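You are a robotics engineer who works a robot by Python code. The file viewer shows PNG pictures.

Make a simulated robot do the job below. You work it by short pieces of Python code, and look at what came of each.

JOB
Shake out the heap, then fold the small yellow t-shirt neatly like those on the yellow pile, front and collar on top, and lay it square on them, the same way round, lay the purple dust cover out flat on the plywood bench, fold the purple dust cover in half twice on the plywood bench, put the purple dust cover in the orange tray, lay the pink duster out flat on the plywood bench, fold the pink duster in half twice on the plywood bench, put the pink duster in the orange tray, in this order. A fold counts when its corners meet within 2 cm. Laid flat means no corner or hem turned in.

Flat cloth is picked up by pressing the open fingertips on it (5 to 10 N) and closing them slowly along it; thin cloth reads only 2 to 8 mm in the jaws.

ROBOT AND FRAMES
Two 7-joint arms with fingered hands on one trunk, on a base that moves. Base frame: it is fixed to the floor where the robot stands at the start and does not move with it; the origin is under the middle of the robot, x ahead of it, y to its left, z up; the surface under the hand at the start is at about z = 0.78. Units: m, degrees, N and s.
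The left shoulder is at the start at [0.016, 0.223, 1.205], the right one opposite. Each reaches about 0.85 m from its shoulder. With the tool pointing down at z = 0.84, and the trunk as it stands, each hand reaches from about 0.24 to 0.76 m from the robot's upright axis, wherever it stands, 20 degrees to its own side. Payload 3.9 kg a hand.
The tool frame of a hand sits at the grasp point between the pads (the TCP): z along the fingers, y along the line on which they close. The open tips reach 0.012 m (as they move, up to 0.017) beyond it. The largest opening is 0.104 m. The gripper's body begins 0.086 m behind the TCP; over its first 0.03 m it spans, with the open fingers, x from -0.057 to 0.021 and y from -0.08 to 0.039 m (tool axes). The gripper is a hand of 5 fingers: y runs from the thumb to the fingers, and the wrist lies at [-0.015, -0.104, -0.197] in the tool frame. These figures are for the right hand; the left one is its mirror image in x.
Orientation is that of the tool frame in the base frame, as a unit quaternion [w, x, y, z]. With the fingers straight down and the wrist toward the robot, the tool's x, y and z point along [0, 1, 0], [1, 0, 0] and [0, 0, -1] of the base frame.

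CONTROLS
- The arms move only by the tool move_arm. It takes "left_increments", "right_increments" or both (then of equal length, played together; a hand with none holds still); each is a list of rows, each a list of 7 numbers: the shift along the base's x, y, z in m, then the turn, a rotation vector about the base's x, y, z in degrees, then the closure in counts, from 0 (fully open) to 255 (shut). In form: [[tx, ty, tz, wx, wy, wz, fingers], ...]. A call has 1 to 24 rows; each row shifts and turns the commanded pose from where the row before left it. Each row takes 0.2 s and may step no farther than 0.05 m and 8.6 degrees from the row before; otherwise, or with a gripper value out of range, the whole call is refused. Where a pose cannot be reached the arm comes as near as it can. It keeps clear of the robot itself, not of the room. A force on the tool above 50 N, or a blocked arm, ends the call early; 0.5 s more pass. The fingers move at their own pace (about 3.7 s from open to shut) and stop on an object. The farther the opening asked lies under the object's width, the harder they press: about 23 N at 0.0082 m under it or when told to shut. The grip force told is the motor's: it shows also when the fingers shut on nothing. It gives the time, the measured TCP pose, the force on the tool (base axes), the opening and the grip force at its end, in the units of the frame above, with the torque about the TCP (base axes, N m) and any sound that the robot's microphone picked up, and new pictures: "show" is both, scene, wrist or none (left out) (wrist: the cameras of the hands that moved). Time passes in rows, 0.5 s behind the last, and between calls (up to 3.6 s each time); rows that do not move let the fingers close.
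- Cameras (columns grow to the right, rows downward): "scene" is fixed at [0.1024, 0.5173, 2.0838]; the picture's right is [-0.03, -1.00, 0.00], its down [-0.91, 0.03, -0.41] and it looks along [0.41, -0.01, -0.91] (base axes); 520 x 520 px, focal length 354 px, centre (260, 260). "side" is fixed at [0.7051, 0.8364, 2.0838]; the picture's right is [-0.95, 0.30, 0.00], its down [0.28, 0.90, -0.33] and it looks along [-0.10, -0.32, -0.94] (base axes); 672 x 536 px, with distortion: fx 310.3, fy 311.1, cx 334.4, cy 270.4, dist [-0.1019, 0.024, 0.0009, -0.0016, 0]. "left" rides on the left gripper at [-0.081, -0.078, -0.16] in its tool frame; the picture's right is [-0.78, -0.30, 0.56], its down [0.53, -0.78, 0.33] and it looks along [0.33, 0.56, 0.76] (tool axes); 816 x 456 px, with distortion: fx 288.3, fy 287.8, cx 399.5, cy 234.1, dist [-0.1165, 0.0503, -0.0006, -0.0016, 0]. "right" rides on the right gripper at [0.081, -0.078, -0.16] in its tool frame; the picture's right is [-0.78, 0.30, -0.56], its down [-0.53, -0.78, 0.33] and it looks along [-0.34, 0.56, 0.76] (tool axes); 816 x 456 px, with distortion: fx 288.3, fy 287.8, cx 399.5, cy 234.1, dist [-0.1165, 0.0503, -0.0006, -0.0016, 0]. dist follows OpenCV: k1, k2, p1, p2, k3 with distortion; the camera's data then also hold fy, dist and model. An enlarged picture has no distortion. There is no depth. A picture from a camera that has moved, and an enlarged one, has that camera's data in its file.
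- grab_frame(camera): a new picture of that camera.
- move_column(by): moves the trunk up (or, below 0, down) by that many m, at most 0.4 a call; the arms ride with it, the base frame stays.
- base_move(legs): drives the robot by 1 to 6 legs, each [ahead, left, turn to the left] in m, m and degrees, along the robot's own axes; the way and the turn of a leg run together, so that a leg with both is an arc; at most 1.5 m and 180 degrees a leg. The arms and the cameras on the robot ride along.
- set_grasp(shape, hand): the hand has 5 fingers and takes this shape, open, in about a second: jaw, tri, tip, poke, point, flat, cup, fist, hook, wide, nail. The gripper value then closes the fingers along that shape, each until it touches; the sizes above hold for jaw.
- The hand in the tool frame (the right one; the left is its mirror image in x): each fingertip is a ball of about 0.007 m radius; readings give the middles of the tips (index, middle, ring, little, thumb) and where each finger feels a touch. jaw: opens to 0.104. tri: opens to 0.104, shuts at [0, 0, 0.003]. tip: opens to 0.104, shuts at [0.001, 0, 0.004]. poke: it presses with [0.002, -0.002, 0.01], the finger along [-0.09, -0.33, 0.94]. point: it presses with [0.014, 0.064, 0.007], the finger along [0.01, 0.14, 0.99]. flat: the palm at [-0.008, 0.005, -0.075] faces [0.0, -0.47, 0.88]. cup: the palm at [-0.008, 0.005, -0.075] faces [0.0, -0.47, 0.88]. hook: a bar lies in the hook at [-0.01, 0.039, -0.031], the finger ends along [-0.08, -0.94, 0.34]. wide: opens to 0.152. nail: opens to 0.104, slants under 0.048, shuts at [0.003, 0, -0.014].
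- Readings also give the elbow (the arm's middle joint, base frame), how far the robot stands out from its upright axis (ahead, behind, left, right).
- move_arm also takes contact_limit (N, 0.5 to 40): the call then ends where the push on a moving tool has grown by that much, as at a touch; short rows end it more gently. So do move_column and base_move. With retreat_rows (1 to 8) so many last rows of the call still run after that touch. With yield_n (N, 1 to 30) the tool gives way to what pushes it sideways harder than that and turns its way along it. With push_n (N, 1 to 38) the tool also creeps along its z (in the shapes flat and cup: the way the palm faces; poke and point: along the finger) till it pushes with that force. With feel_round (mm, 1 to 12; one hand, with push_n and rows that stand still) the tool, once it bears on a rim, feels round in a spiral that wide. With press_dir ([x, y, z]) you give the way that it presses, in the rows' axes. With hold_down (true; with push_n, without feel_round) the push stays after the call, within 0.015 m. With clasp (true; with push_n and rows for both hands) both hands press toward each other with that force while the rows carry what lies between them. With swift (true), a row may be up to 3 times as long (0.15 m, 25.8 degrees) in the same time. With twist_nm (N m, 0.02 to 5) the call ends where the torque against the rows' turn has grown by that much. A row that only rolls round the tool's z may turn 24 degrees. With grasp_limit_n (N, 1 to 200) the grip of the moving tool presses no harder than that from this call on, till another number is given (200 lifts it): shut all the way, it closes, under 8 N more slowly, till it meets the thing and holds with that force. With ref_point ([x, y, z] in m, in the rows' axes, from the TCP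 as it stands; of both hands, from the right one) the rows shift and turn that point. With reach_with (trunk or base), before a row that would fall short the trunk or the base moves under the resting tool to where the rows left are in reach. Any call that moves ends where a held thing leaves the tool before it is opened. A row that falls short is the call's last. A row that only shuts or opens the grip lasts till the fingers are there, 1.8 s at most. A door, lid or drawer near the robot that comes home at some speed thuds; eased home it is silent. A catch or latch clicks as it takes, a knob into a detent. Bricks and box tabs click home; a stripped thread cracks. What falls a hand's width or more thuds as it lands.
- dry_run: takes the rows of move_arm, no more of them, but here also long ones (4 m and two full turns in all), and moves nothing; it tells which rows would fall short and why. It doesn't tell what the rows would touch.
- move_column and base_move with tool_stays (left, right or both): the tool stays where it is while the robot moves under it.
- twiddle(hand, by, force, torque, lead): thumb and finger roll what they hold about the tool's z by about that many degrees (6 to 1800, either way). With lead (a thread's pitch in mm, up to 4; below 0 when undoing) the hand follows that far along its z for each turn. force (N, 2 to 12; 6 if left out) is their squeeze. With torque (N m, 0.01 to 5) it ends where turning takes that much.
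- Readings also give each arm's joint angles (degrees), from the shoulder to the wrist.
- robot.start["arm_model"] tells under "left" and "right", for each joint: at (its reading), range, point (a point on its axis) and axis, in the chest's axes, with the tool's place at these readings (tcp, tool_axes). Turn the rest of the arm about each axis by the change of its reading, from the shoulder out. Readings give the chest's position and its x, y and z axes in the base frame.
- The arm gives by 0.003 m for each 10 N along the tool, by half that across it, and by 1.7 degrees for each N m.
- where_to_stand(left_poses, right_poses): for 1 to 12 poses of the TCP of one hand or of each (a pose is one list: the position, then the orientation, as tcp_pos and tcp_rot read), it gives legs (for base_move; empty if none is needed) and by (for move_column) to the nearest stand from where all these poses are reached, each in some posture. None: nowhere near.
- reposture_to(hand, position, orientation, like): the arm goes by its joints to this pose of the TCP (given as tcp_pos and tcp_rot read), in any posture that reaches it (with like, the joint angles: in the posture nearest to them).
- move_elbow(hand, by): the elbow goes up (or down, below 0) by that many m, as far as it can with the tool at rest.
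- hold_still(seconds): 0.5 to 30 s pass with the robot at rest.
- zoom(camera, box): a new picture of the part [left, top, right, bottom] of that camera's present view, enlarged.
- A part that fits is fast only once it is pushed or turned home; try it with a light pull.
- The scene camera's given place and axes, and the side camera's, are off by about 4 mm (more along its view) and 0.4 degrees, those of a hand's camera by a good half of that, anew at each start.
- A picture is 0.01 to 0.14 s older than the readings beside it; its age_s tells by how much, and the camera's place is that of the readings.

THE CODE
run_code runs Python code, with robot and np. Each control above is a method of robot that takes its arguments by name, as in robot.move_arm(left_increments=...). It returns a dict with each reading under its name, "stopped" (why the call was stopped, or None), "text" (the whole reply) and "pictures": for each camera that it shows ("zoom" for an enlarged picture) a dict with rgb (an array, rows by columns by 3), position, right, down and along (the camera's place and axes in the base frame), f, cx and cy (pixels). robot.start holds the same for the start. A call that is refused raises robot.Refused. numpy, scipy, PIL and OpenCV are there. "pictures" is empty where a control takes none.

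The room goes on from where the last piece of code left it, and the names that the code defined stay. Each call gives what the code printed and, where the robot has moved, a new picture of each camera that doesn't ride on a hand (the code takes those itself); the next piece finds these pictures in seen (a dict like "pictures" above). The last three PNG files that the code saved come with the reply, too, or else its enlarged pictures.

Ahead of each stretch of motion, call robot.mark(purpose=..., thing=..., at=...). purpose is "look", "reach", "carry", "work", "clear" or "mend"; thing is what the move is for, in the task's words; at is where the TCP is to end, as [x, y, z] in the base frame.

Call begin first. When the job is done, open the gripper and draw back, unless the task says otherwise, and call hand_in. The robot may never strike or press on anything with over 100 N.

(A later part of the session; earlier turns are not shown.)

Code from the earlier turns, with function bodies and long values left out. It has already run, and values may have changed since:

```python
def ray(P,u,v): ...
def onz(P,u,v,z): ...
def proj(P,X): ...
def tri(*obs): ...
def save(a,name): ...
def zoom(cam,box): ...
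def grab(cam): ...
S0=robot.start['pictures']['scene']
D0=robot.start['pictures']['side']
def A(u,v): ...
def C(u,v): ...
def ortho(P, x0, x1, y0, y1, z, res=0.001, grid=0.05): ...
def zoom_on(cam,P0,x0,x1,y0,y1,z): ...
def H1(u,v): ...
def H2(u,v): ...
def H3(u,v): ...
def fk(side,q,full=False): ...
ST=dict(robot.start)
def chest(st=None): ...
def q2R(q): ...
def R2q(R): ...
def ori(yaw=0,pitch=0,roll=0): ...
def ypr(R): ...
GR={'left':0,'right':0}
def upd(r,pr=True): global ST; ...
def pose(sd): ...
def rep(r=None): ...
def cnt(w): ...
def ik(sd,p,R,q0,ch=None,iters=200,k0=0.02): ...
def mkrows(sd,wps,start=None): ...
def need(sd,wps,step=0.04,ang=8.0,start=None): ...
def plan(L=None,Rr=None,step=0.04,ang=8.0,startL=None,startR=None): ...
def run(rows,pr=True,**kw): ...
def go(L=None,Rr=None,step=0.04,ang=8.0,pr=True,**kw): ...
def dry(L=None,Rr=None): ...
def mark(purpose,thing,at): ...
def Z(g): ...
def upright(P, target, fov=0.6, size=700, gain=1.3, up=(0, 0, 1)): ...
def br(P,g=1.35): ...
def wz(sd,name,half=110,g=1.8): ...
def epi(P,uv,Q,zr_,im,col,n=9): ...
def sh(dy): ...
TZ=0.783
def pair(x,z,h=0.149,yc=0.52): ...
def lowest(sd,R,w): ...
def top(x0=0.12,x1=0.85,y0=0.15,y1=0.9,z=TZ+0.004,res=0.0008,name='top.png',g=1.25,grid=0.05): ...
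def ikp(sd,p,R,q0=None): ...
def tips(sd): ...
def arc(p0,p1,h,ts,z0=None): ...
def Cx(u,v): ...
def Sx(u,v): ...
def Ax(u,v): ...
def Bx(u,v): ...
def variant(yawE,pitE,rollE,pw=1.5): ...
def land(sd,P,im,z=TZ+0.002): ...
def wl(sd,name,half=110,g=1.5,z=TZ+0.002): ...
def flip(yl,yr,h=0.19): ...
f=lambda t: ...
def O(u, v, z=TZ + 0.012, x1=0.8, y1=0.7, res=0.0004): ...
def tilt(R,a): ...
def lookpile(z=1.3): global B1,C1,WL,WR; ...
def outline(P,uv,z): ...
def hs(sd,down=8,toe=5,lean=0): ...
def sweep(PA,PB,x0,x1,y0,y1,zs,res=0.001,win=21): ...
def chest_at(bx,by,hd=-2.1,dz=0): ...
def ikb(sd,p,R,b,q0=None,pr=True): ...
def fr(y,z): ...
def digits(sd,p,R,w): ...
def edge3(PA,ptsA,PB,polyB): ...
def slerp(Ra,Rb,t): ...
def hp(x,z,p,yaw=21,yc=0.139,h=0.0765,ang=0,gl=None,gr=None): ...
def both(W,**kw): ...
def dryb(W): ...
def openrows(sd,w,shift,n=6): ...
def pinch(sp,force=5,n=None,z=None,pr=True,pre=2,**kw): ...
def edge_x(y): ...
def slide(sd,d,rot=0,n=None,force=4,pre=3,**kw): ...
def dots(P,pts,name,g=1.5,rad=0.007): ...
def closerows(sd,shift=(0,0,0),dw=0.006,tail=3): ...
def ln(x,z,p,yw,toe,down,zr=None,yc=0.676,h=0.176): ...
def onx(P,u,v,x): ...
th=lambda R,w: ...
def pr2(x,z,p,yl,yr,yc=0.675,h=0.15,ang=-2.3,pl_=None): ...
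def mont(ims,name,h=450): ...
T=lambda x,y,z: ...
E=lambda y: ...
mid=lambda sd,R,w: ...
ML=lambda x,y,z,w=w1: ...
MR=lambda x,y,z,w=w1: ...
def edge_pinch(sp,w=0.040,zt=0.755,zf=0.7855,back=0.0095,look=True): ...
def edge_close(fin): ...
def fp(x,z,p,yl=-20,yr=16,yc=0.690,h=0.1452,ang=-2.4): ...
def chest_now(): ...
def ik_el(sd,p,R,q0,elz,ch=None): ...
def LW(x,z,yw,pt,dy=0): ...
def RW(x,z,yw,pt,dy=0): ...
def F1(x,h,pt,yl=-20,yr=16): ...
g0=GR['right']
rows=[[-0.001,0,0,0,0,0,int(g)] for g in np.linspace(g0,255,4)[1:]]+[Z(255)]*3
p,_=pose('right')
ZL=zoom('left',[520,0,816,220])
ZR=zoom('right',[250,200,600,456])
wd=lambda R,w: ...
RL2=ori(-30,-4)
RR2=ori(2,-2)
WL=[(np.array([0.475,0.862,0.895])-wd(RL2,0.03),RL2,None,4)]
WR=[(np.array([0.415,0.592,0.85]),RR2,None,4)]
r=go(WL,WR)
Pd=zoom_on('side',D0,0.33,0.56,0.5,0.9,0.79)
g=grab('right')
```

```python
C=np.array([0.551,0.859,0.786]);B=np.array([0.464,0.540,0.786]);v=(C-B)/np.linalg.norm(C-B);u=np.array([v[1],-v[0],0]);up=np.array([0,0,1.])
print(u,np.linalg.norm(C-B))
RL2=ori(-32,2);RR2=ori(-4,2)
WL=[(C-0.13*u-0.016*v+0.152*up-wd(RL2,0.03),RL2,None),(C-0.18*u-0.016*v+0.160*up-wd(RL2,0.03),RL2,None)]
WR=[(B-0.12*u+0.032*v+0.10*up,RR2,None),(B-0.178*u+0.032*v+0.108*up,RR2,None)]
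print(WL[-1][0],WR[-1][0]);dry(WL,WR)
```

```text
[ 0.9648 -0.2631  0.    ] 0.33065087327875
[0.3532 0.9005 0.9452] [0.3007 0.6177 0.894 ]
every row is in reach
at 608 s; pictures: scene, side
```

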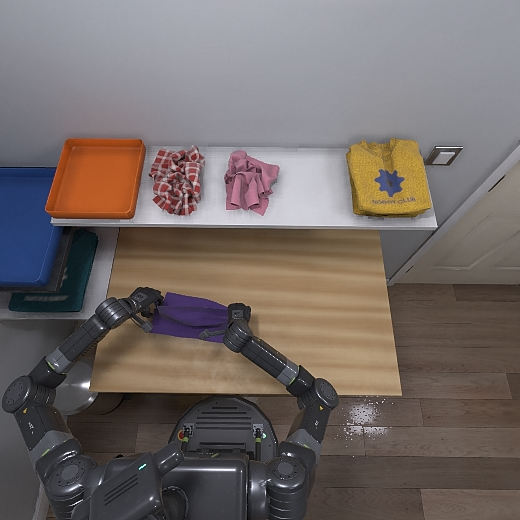

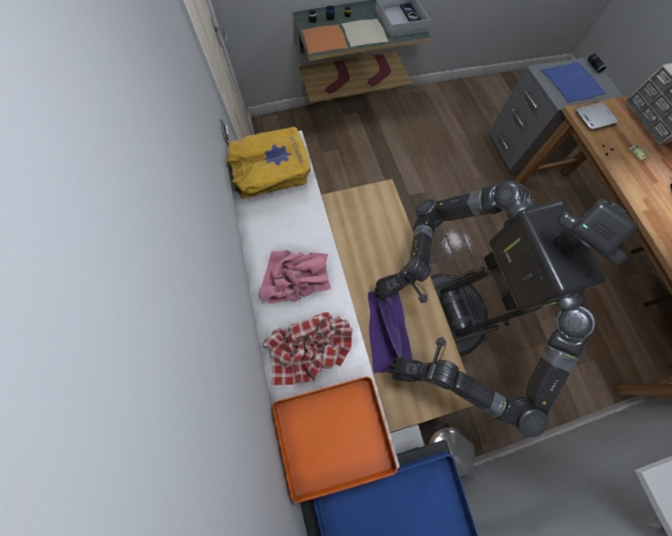

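```python
mark('mend','purple dust cover',WR[-1][0])
r=go(WL,WR,step=0.022,ang=5);print(r['stopped'])
P=top(0.25,0.62,0.48,0.97,name='top.png',res=0.0005,grid=0.05)
Pd=zoom_on('side',D0,0.28,0.56,0.5,0.92,0.79);save(br(Pd,1.8),'d.png')
g=grab('right');g2=grab('left');mont([br(g2,1.5),br(g,1.6)],'lr.png',456)
```

```text
| left joints allow a turn about the tool's z of: [210.0, -120.0]
  | right joints allow a turn about the tool's z of: [0.0, -270.0]
  | stops so far: 1, the hardest at 63 N
  L [0.3527 0.9003 0.9456] ypr [-32.   2.   0.] F [-0.2, -0.5, 0.1] w 0.0295 g 0.1 q [42, 69, -47, 130, 58, -61, 27] el [0.079, 1.209, 1.11]
  R [0.3001 0.6175 0.8943] ypr [-4.  2. -0.] F [0.4, 0.3, -0.1] w 0.0058 g 22.8 q [31, 21, -58, 132, 3, -110, 62] el [0.117, 0.357, 0.936]
  t 610.6 base [-0.0509, 0.6886, -2.0] chest [-0.074, 0.6916, 1.2014]
None
at 611 s; pictures: scene, side, top.png, d.png, lr.png
```

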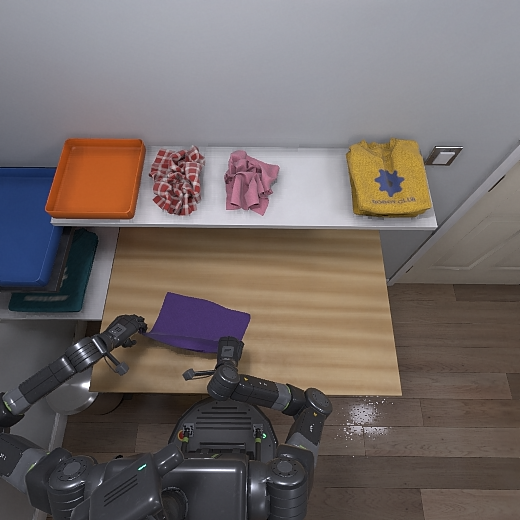

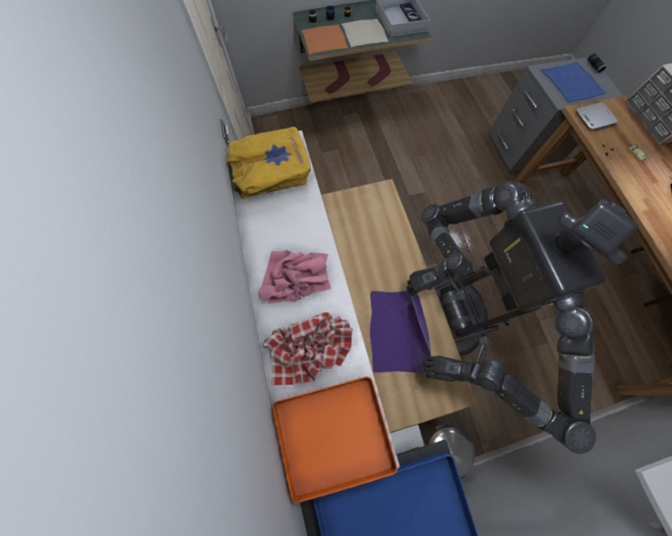

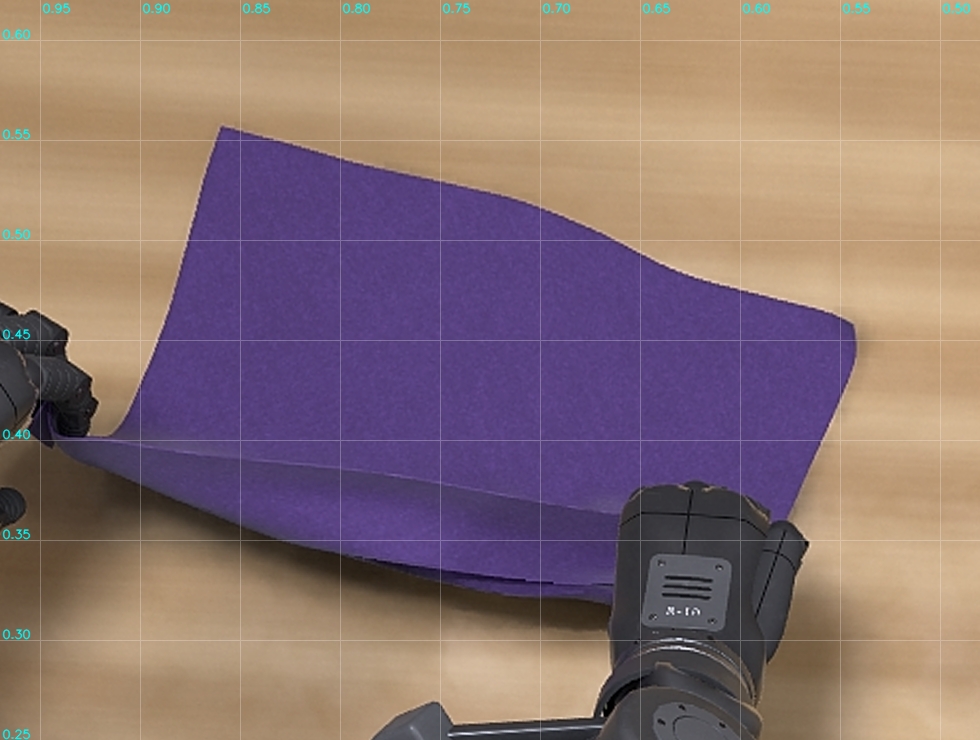

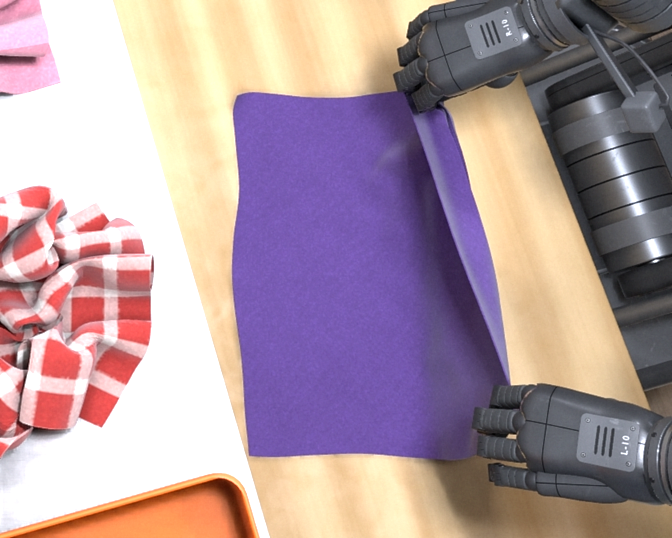

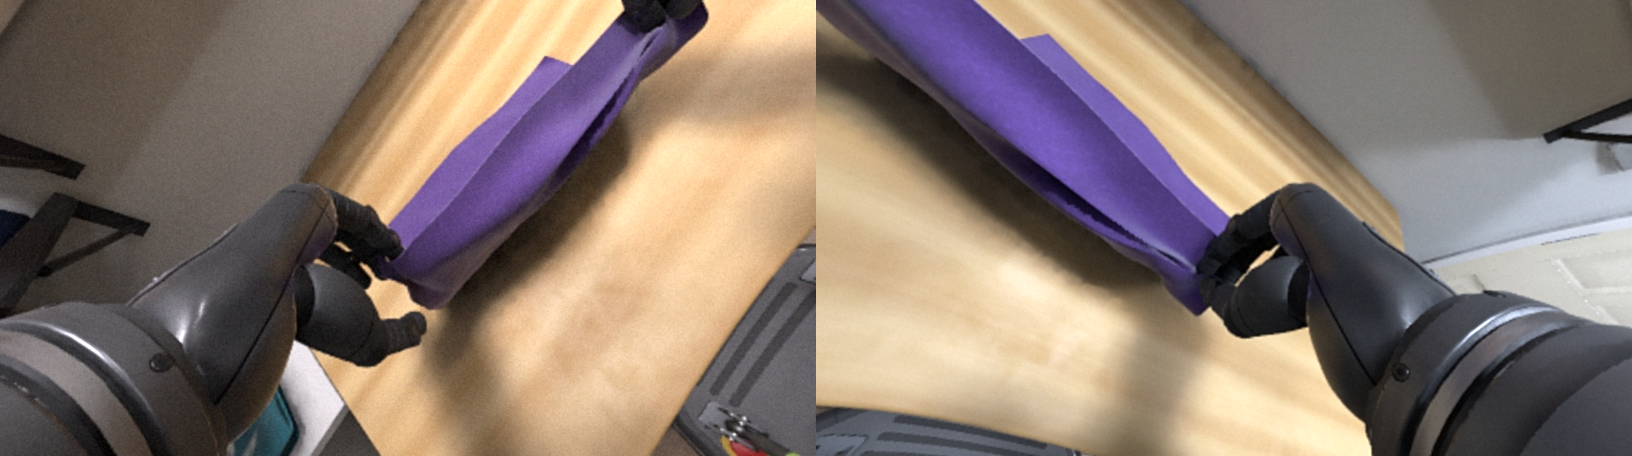

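```python
C=np.array([0.552,0.857,0.786]);B=np.array([0.453,0.539,0.786])
uL=np.array([0.963,-0.27,0]);vL=np.array([0.27,0.963,0]);uR=np.array([0.945,-0.327,0]);vR=np.array([0.327,0.945,0])
def LWd(a,h,pt,yw=-30):
    R=ori(yw,pt);return (C+a*uL-0.018*vL+h*up-wd(R,0.03),R,None)
def RWd(a,h,yw=-8,pt=-1): return (B+a*uR+0.025*vR+h*up,ori(yw,pt),None)
WL=[LWd(-0.145,0.138,0),LWd(-0.085,0.078,-6),LWd(-0.042,0.036,-8)]
WR=[RWd(-0.155,0.086,-5),RWd(-0.112,0.043,-8),RWd(-0.085,0.017,-10)]
dry(WL,WR)
mark('work','purple dust cover',WR[-1][0])
r=go(WL,WR,step=0.02,ang=5);print(r['stopped'])
P=top(0.25,0.62,0.48,0.97,name='top.png',res=0.0005,grid=0.05)
Pd=zoom_on('side',D0,0.28,0.56,0.5,0.92,0.79);save(br(Pd,1.8),'d.png')
ZL=zoom('left',[300,130,680,456]);ZR=zoom('right',[150,130,530,456]);mont([br(ZL,1.5),br(ZR,1.7)],'lr.png',456)
```

```text
every row is in reach
  | left joints allow a turn about the tool's z of: [90.0, -150.0]
  | right joints allow a turn about the tool's z of: [50.0, -230.0]
  | stops so far: 1, the hardest at 63 N
  L [0.4871 0.8594 0.8248] ypr [-30.  -8.  -0.] F [-0.1, 0.3, 0.6] w 0.0293 g 0.1 q [51, 39, -58, 87, 54, -64, 12] el [0.189, 1.096, 1.037]
  R [0.3817 0.5907 0.803 ] ypr [-10.  -1.  -0.] F [0.2, -0.2, -0.2] w 0.006 g 23.2 q [30, 22, -54, 109, 5, -91, 63] el [0.112, 0.35, 0.936]
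  t 613.5 base [-0.0508, 0.6886, -2.0] chest [-0.073, 0.6909, 1.202]
None
at 614 s; pictures: scene, side, top.png, d.png, lr.png
```

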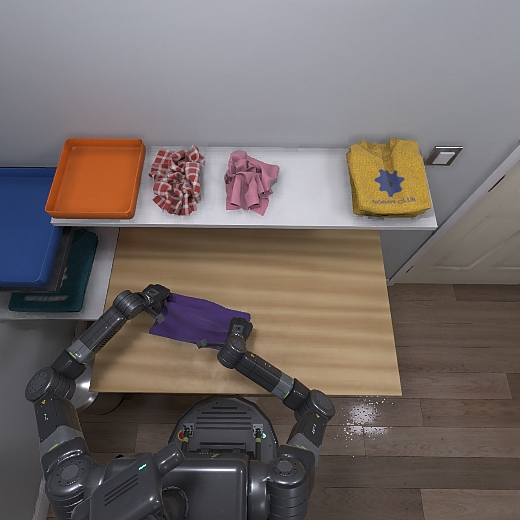

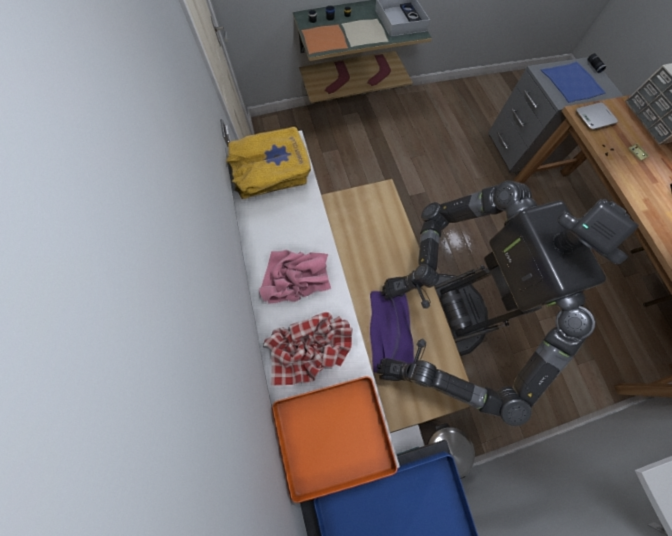

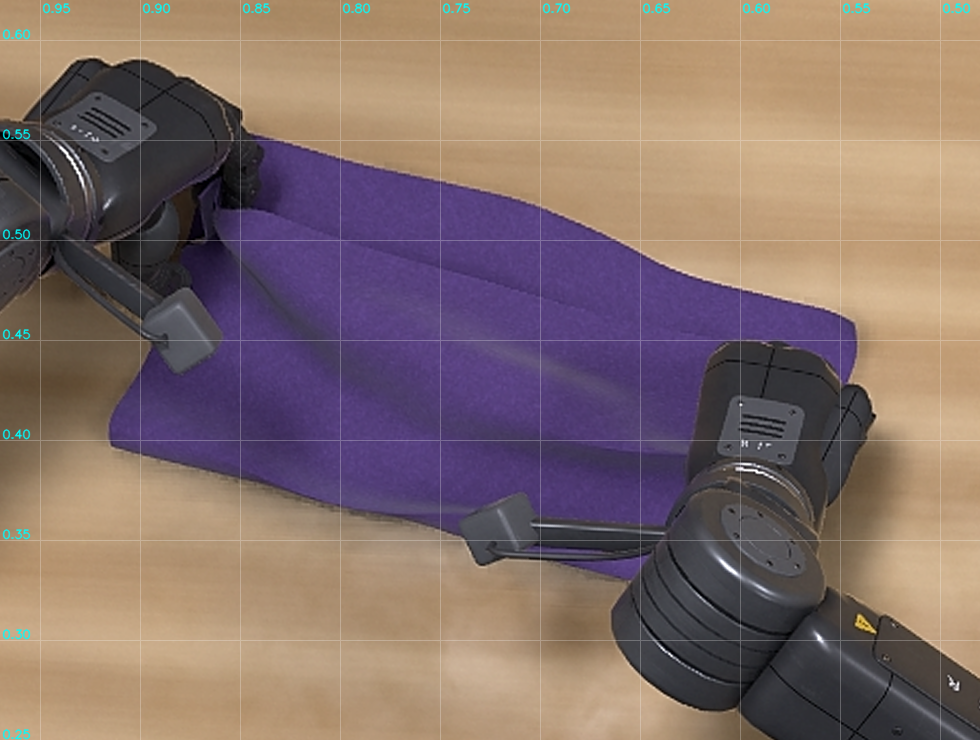

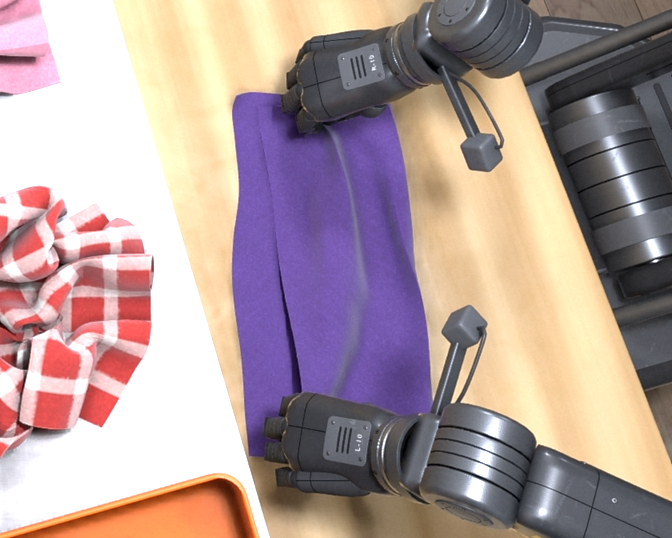

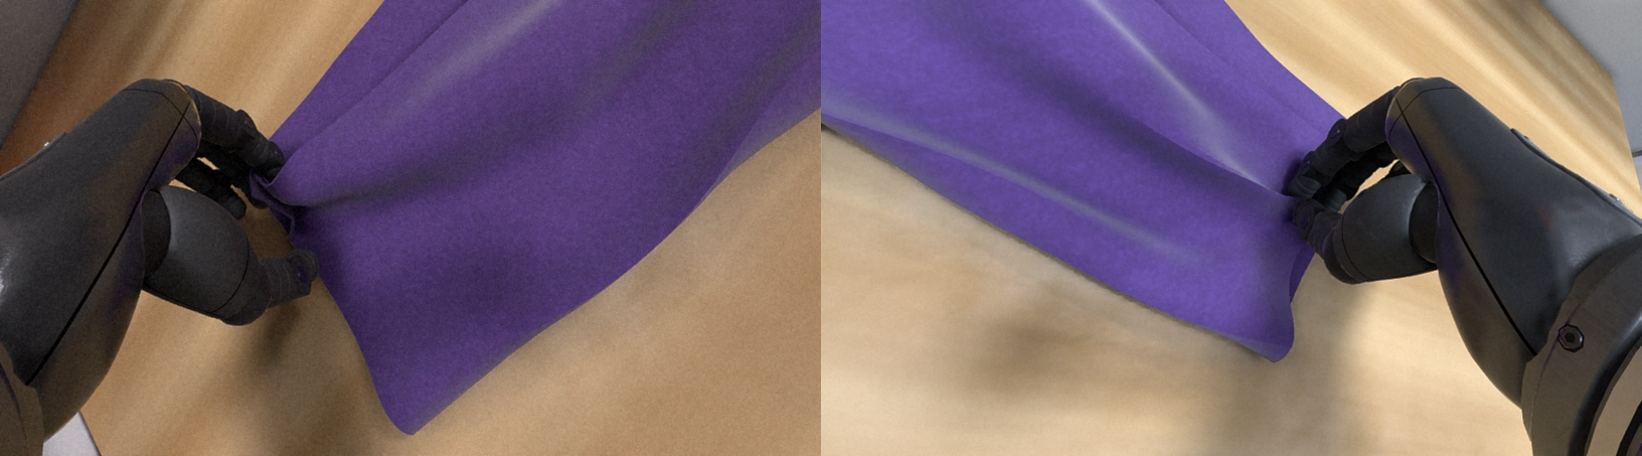

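```python
ZR=zoom('right',[290,180,470,420]);save(br(ZR,1.8),'r.png')
Pd=zoom_on('side',D0,0.30,0.48,0.52,0.64,0.79);save(br(Pd,2.2),'d.png')
print(tips('right'),tips('left'))
```

```text
[[0.3947 0.596  0.7985]
 [0.3883 0.5787 0.8006]
 [0.3821 0.5629 0.8027]
 [0.3818 0.5472 0.8149]
 [0.3811 0.591  0.8033]] [[0.5025 0.8433 0.8178]
 [0.5112 0.8588 0.8172]
 [0.5192 0.8717 0.8217]
 [0.5317 0.8838 0.8328]
 [0.4672 0.8716 0.8244]]
at 614 s; pictures: r.png, d.png
```

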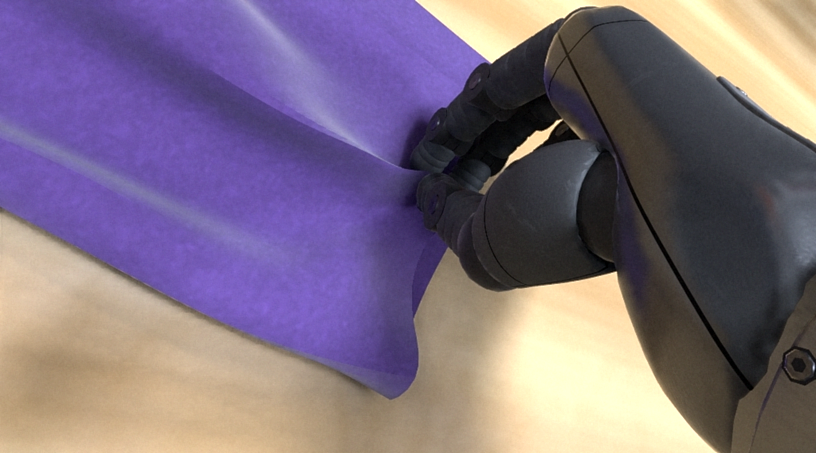

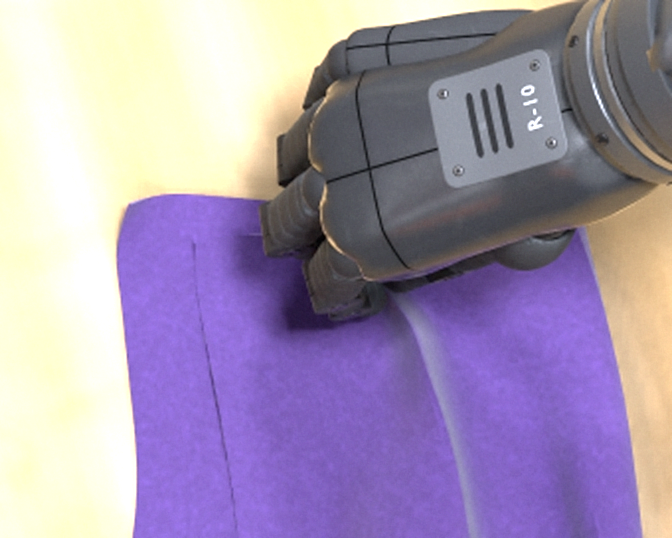

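```python
fe=onz(ZR,394,398,0.793);print('fold end',fe.round(4),'L1',np.linalg.norm((fe-B)[:2]))
for n_,uv in (('B',(128,205)),('A',(193,238)),('Bside',(250,199)),('Aside',(260,235))): print(n_,onz(Pd,*uv,0.788).round(4))
print(onz(ZR,415,300,0.79).round(4),onz(ZR,445,250,0.786).round(4))
```

```text
fold end [0.3152 0.5867 0.793 ] L1 0.14580580975967383
B [0.4473 0.5424 0.788 ]
A [0.4306 0.5595 0.788 ]
Bside [0.4079 0.5526 0.788 ]
Aside [0.409  0.5652 0.788 ]
[0.3465 0.5841 0.79  ] [0.3681 0.5726 0.786 ]
at 614 s; pictures: none, as the robot has not moved
```

```python
pR,RR=pose('right');Rn=ori(-14,0)
tgt=pR-0.012*uR-0.006*vR;tgt[2]=0.798
WL=[LWd(-0.028,0.022,-4)+(4,)]
mark('work','purple dust cover',tgt)
r=go(WL,[(tgt,Rn,None,4)],pr=False)
yd=Rn[:,1];n=9;w_=0.052;s=yd*(w_-0.006)/2/n
rows=[Z(255)]*2+[[s[0],s[1],0,0,0,0,int(g)] for g in np.linspace(cnt(0.008),cnt(w_),n)]+[Z(cnt(w_))]
r=run({'right_increments':rows},push_n=3,press_dir=[0,0,-1]);print(r['stopped'],tips('right'))
ZR=zoom('right',[290,180,470,420]);save(br(ZR,1.8),'r.png')
Pd=zoom_on('side',D0,0.30,0.48,0.52,0.64,0.79);save(br(Pd,2.2),'d.png')
P=top(0.25,0.62,0.48,0.97,name='top.png',res=0.0005,grid=0.05)
```

```text
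| right joints allow a turn about the tool's z of: [50.0, -240.0]
  | stops so far: 1, the hardest at 63 N
  L [0.4989 0.8564 0.81  ] ypr [-30.  -4.  -0.] F [-0.1, 0.2, 0.9] w 0.0295 g 0.0 q [48, 38, -57, 86, 51, -57, 12] el [0.183, 1.094, 1.027]
  R [0.3906 0.5839 0.7935] ypr [-14.   0.   0.] F [0.0, 0.0, 1.9] w 0.0475 g 10.7 q [29, 22, -54, 106, 1, -90, 66] el [0.1081, 0.355, 0.932]
  t 618.0 base [-0.0509, 0.6886, -2.0] chest [-0.0738, 0.6911, 1.202]
None [[0.4216 0.582  0.7908]
 [0.4197 0.5652 0.7916]
 [0.4136 0.549  0.7934]
 [0.412  0.5344 0.806 ]
 [0.366  0.5909 0.7915]]
at 618 s; pictures: scene, side, r.png, d.png, top.png
```

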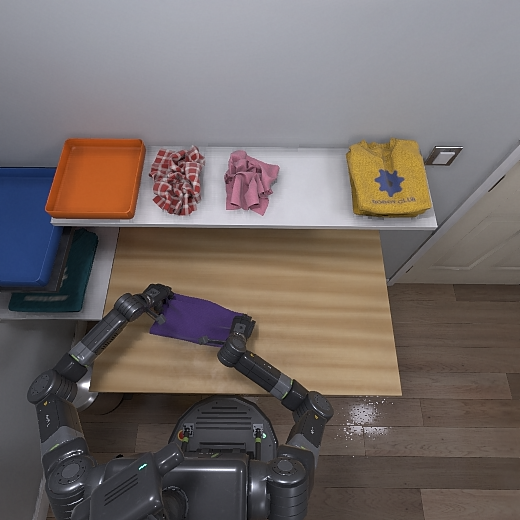

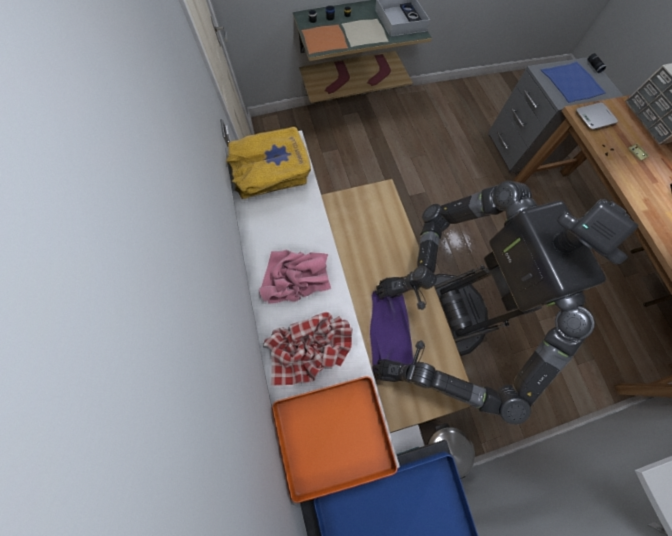

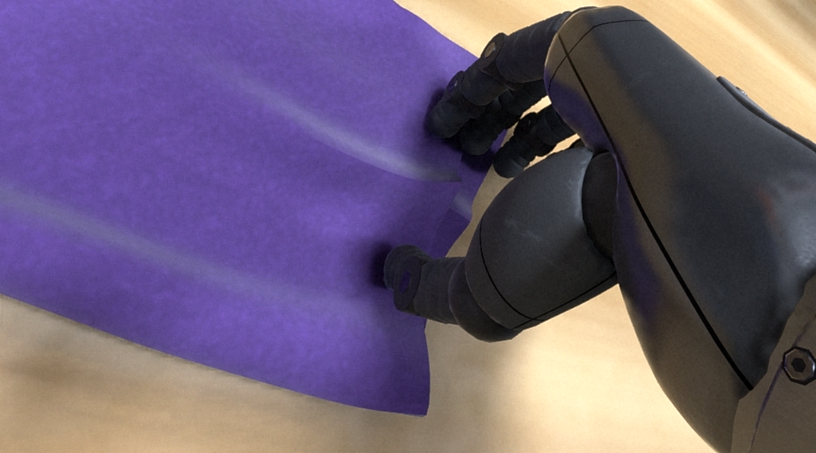

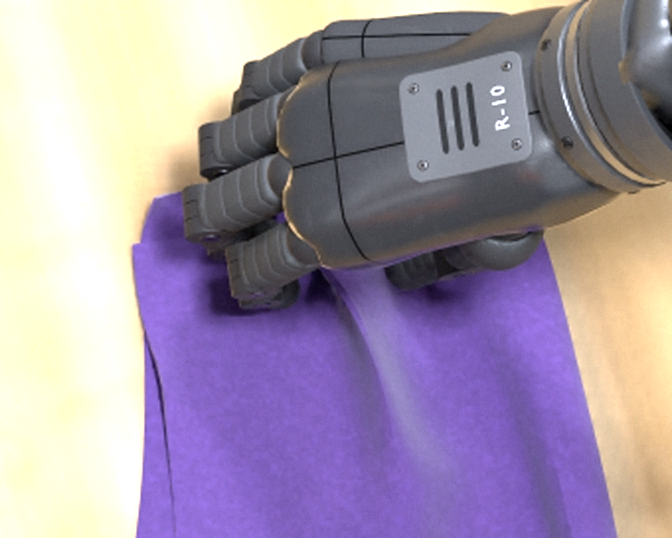

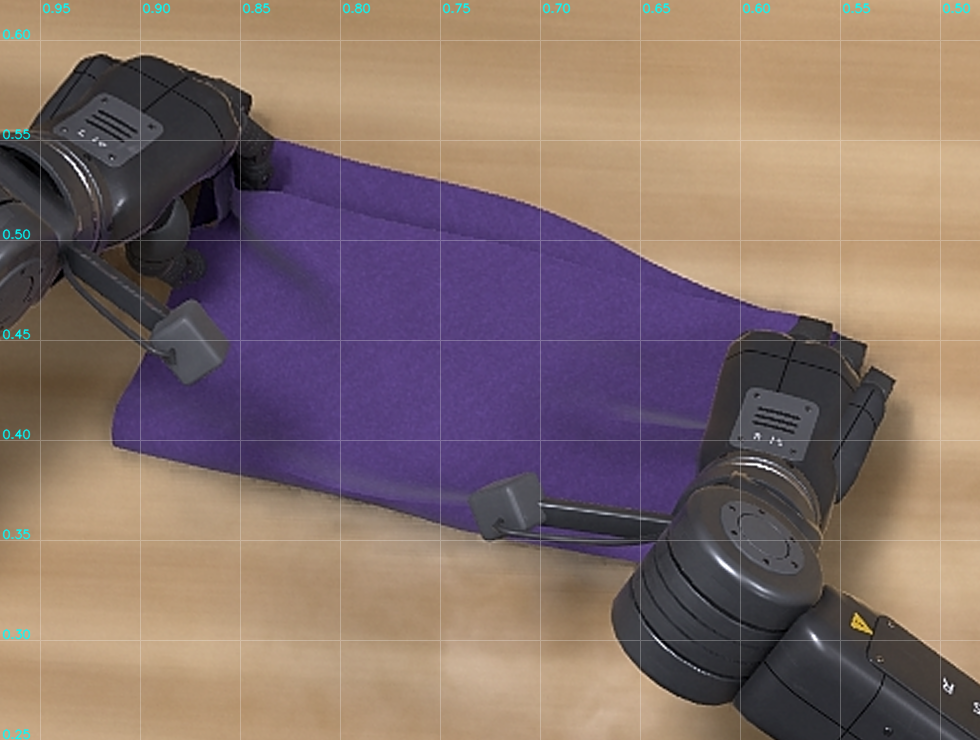

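```python
n=7;w_=0.08;s=uR*0.004/n;g0=GR['right']
rows=[Z(g0)]*2+[[s[0],s[1],0,0,0,0,int(g)] for g in np.linspace(g0,cnt(w_),n+1)[1:]]+[Z(cnt(w_))]
r=run({'right_increments':rows},push_n=5,press_dir=[0,0,-1]);print(r['stopped'],tips('right'),ST.get('right_touch'))
ZR=zoom('right',[290,180,470,420]);save(br(ZR,1.8),'r.png')
Pd=zoom_on('side',D0,0.30,0.48,0.52,0.64,0.79);save(br(Pd,2.2),'d.png')
P=top(0.25,0.62,0.48,0.97,name='top.png',res=0.0005,grid=0.05)
```

```text
| right joints allow a turn about the tool's z of: [50.0, -230.0]
  | stops so far: 1, the hardest at 63 N
  L [0.4986 0.8566 0.8102] ypr [-30.  -4.   0.] F [0.0, 0.2, 0.9] w 0.0295 g 0.1 q [48, 38, -57, 86, 51, -57, 12] el [0.183, 1.094, 1.027]
  R [0.3938 0.583  0.7942] ypr [-14.   0.   0.] F [-0.9, 0.1, 6.9] w 0.0629 g 6.2 q [29, 22, -53, 106, 2, -90, 65] el [0.11, 0.355, 0.933]
  t 621.8 base [-0.0509, 0.6886, -2.0] chest [-0.0743, 0.6912, 1.202]
None [[0.4312 0.5793 0.7894]
 [0.4316 0.5623 0.7903]
 [0.4288 0.5453 0.7945]
 [0.4253 0.5304 0.8075]
 [0.3627 0.59   0.7902]] [[0.0091, 0.0138, 0.0117], None, None, None, None]
at 622 s; pictures: scene, side, r.png, d.png, top.png
```

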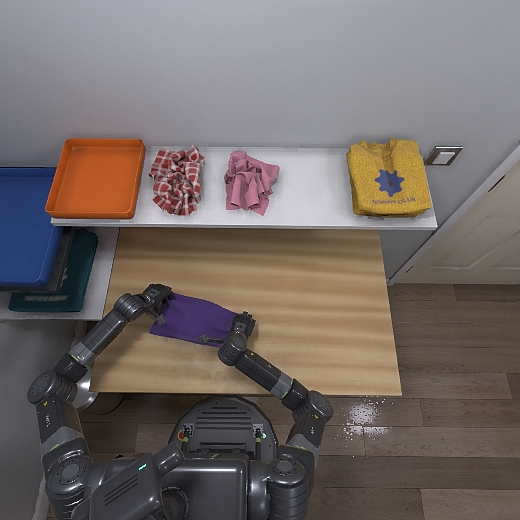

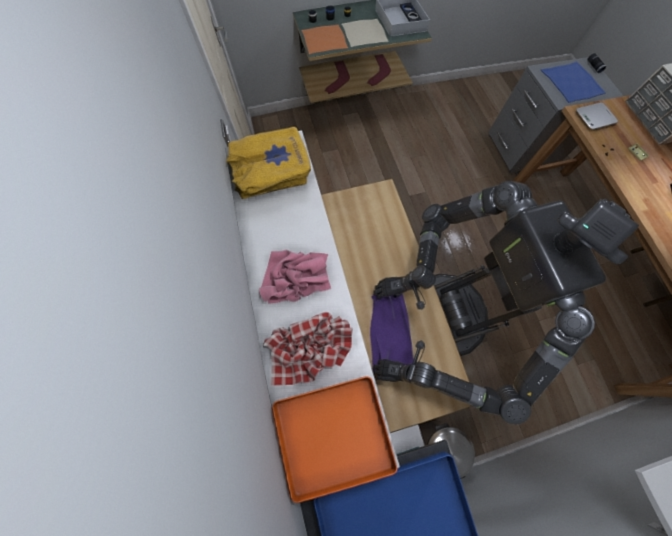

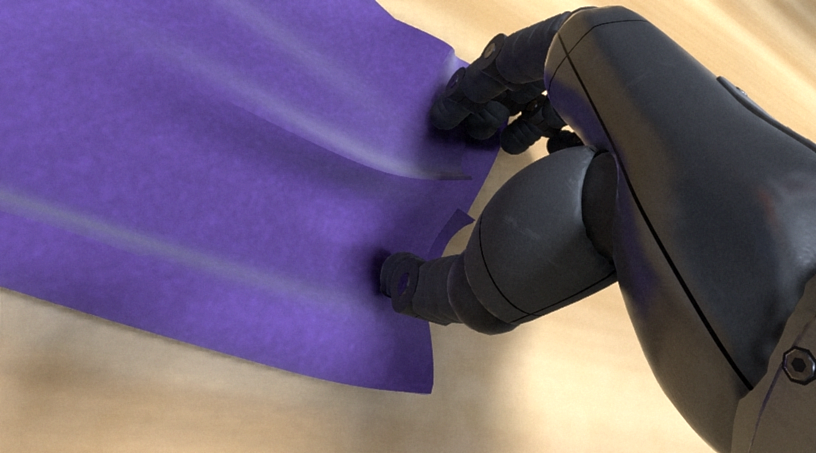

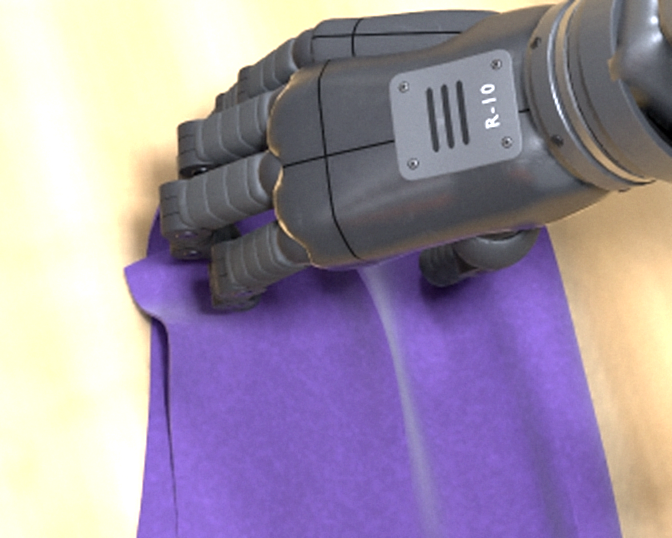

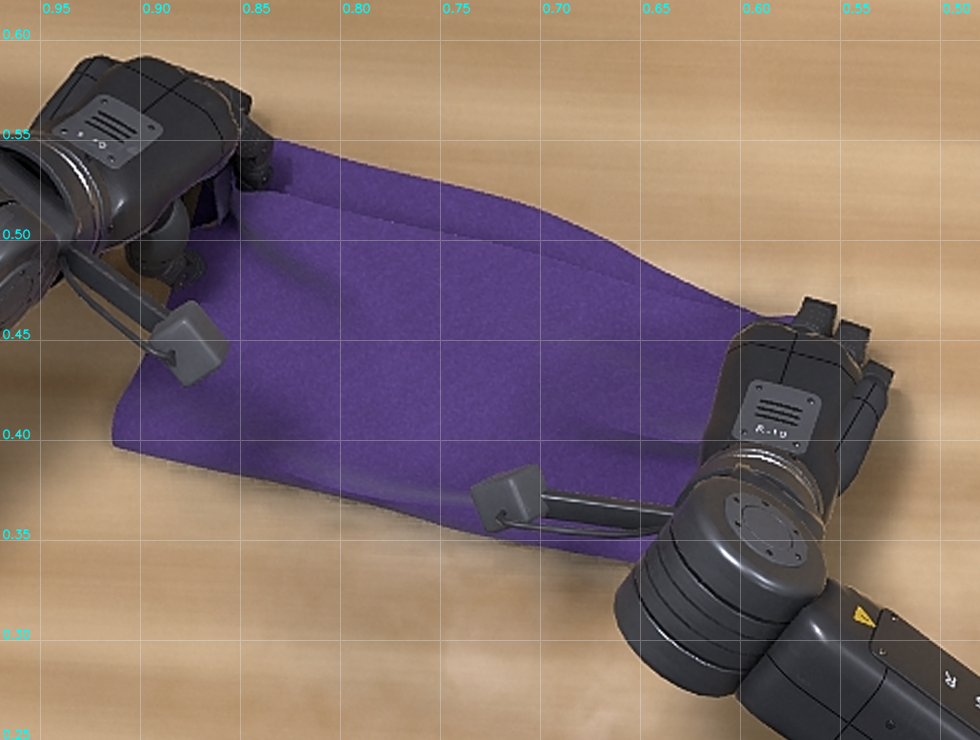

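```python
pR,RR=pose('right')
mark('clear','purple dust cover',pR+[-0.01,-0.07,0.05])
r=go(None,[(pR+[0,0,0.004],None,cnt(0.06),2),(pR+[0,0,0.02],None,None,2),(pR+[-0.005,-0.075,0.045],ori(10,4),None,4)])
ZR=zoom('right',[150,120,470,400]);save(br(ZR,1.8),'r.png')
Pd=zoom_on('side',D0,0.30,0.48,0.52,0.64,0.79);save(br(Pd,2.2),'d.png')
P=top(0.25,0.62,0.48,0.97,name='top.png',res=0.0005,grid=0.05)
```

```text
| right joints allow a turn about the tool's z of: [90.0, -220.0]
  | stops so far: 1, the hardest at 63 N
  L [0.4991 0.8561 0.8099] ypr [-30.  -4.   0.] F [0.0, 0.2, 0.4] w 0.0295 g 0.0 q [48, 38, -57, 86, 51, -57, 12] el [0.183, 1.094, 1.027]
  R [0.3891 0.5067 0.8362] ypr [10.  4. -0.] F [0.5, 0.4, -0.4] w 0.061 g 0.1 q [28, 43, -47, 117, 22, -69, 44] el [0.074, 0.248, 0.986]
  t 624.5 base [-0.0509, 0.6886, -2.0] chest [-0.0735, 0.6905, 1.2019]
at 624 s; pictures: scene, side, r.png, d.png, top.png
```

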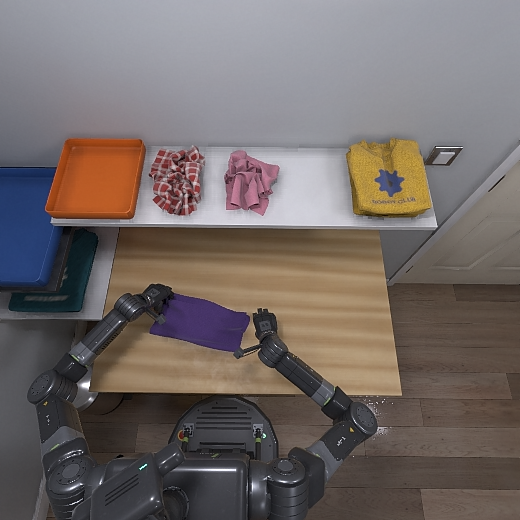

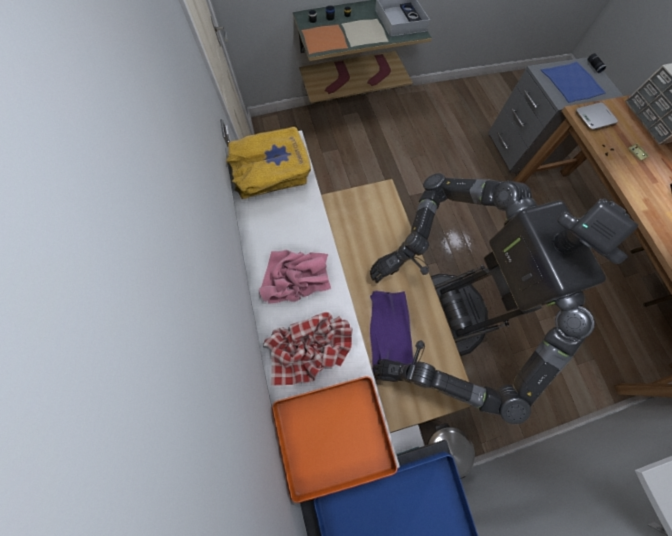

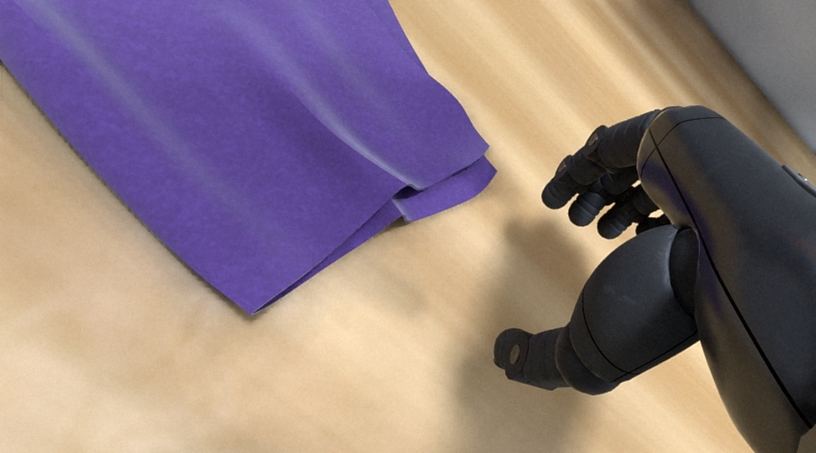

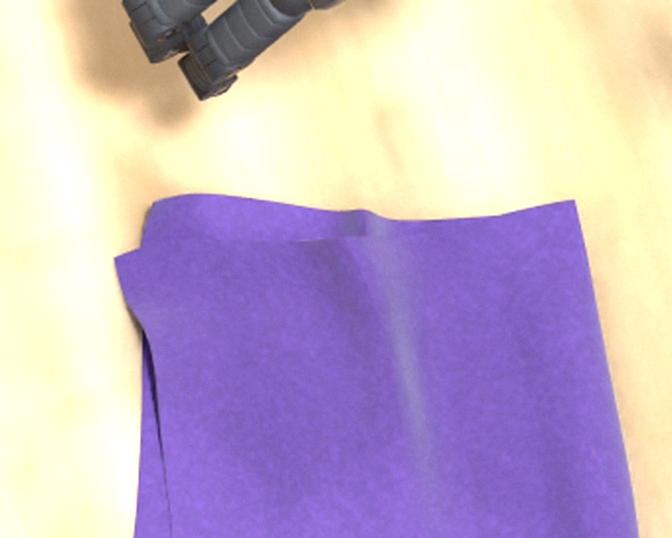

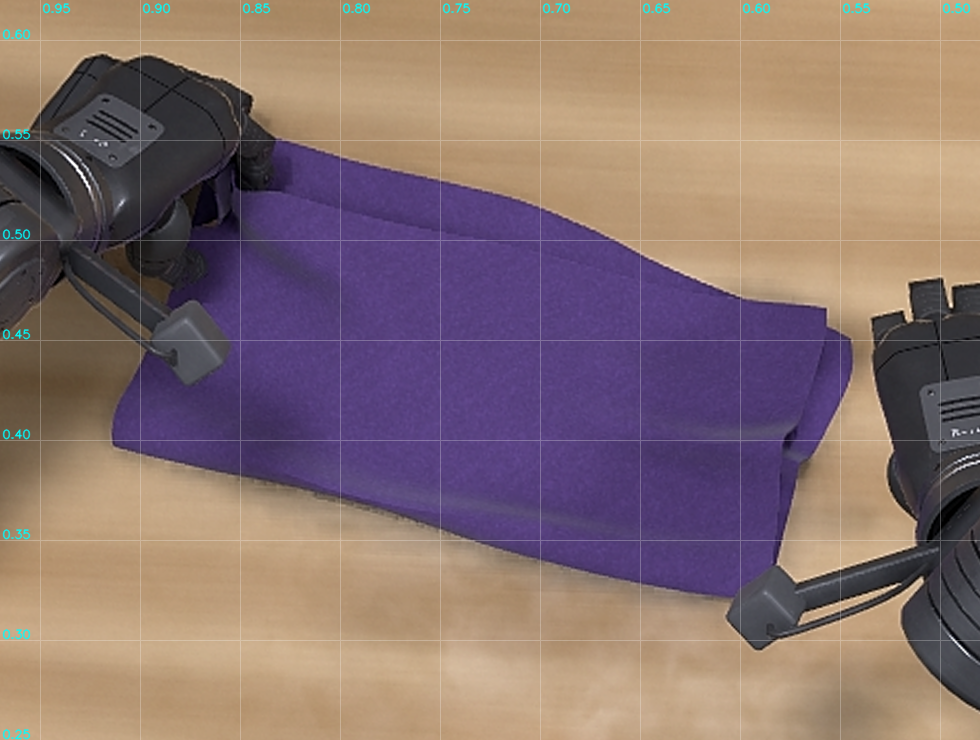

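```python
Z2=zoom('right',[290,170,370,250]);save(br(Z2,2.0),'r.png')
Ps=zoom_on('scene',S0,0.42,0.49,0.53,0.61,0.79);save(br(Ps,2.0),'s.png')
ZL=zoom('left',[350,210,480,340]);save(br(ZL,1.9),'l.png')
```

```text
at 624 s; pictures: r.png, s.png, l.png
```

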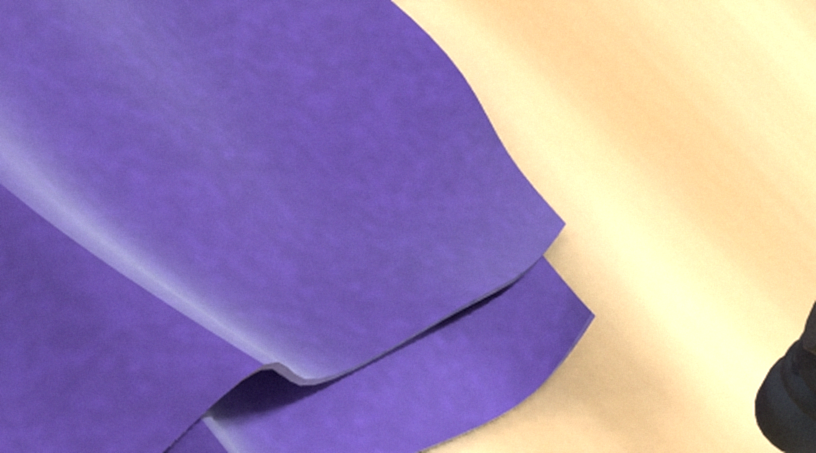

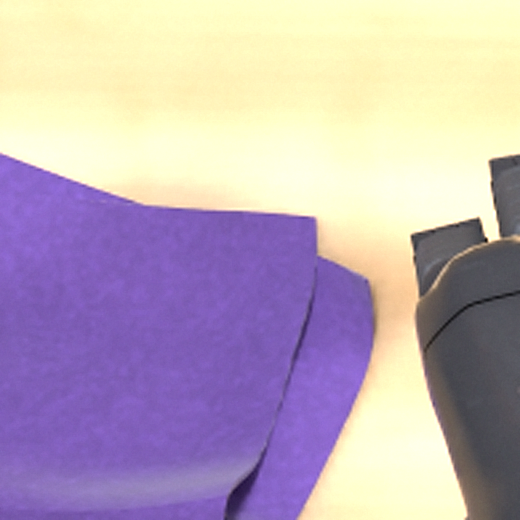

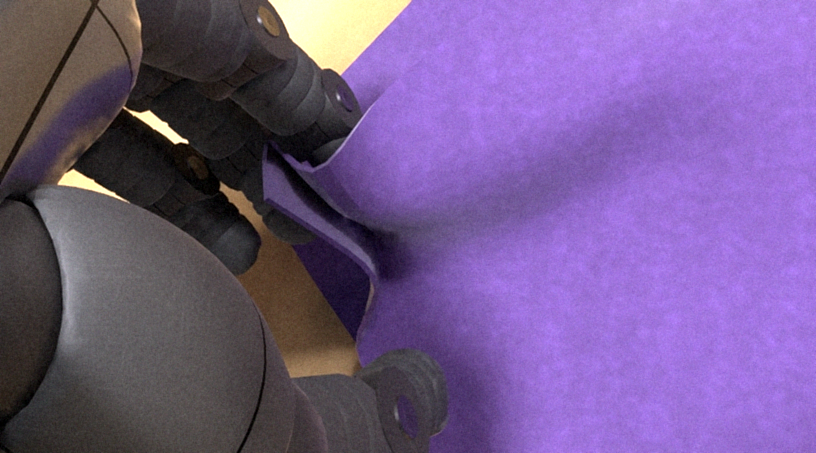

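```python
A3,e=tri((Z2,565,224),(Ps,316,217));B3,e2=tri((Z2,594,316),(Ps,367,280));print(A3,e,B3,e2,np.linalg.norm(A3-B3))
for z in (0.788,0.792): print(z,onz(Z2,565,224,z).round(4),onz(Z2,594,316,z).round(4),onz(Z2,543,257,z).round(4))
Rq=ori(0,22);digits('right',np.array([0.457,0.561,0.79])-th(Rq,0.05),Rq,0.05)
```

```text
[0.4678 0.5555 0.7793] [0.0012, 0.0012] [0.4494 0.5435 0.7889] [0.0013, 0.0013] 0.023963439697924888
0.788 [0.46  0.555 0.788] [0.4496 0.5421 0.788 ] [0.4517 0.5544 0.788 ]
0.792 [0.4566 0.5553 0.792 ] [0.4464 0.5427 0.792 ] [0.4485 0.5547 0.792 ]
   idx [0.517 0.567 0.813]   mid [0.517 0.55  0.813]   ring [0.515 0.533 0.817]   lit [0.51  0.518 0.83 ]   th [0.457 0.561 0.79 ]   ringPIP [0.514 0.53  0.86 ]   litPIP [0.508 0.515 0.868]   thIP [0.432 0.561 0.807]   thB [0.41  0.561 0.828]   wrist [0.315 0.546 0.948]   cam [0.353 0.642 0.924]
at 624 s; pictures: none, as the robot has not moved
```

```python
Rl=ori(-30,-5);pw=C-0.017*uL-0.031*vL-wd(Rl,0.03);pw[2]=0.7985
digits('left',pw,Rl,0.03)
w=0.06;Rq=ori(0,18);TR=lambda x,y,z: np.array([x,y,z])-th(Rq,w)
mark('mend','purple dust cover',TR(0.446,0.546,0.79))
r=go([(pw+[-0.004,0.002,0.007],Rl,None,4),(pw,None,None,2)],[(TR(0.452,0.553,0.815),Rq,None,4),(TR(0.457,0.5605,0.796),None,None,2)],pr=False)
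Zr=zoom('right',[340,250,440,340]);save(br(Zr,2.0),'r0.png')
print(tips('right')[4],tips('left'))
```

```text
idx [0.523 0.825 0.793]   mid [0.531 0.839 0.793]   ring [0.54  0.854 0.797]   lit [0.549 0.866 0.811]   th [0.488 0.852 0.797]   ringPIP [0.561 0.845 0.835]   litPIP [0.567 0.859 0.845]   thIP [0.471 0.861 0.824]   thB [0.458 0.869 0.854]   wrist [0.44  0.897 1.004]   cam [0.411 0.802 0.965]
[0.4556 0.5616 0.7954] [[0.5231 0.8243 0.7926]
 [0.5317 0.8397 0.7925]
 [0.5394 0.853  0.7964]
 [0.5512 0.8656 0.8078]
 [0.4874 0.8524 0.7967]]
at 626 s; pictures: scene, side, r0.png
```

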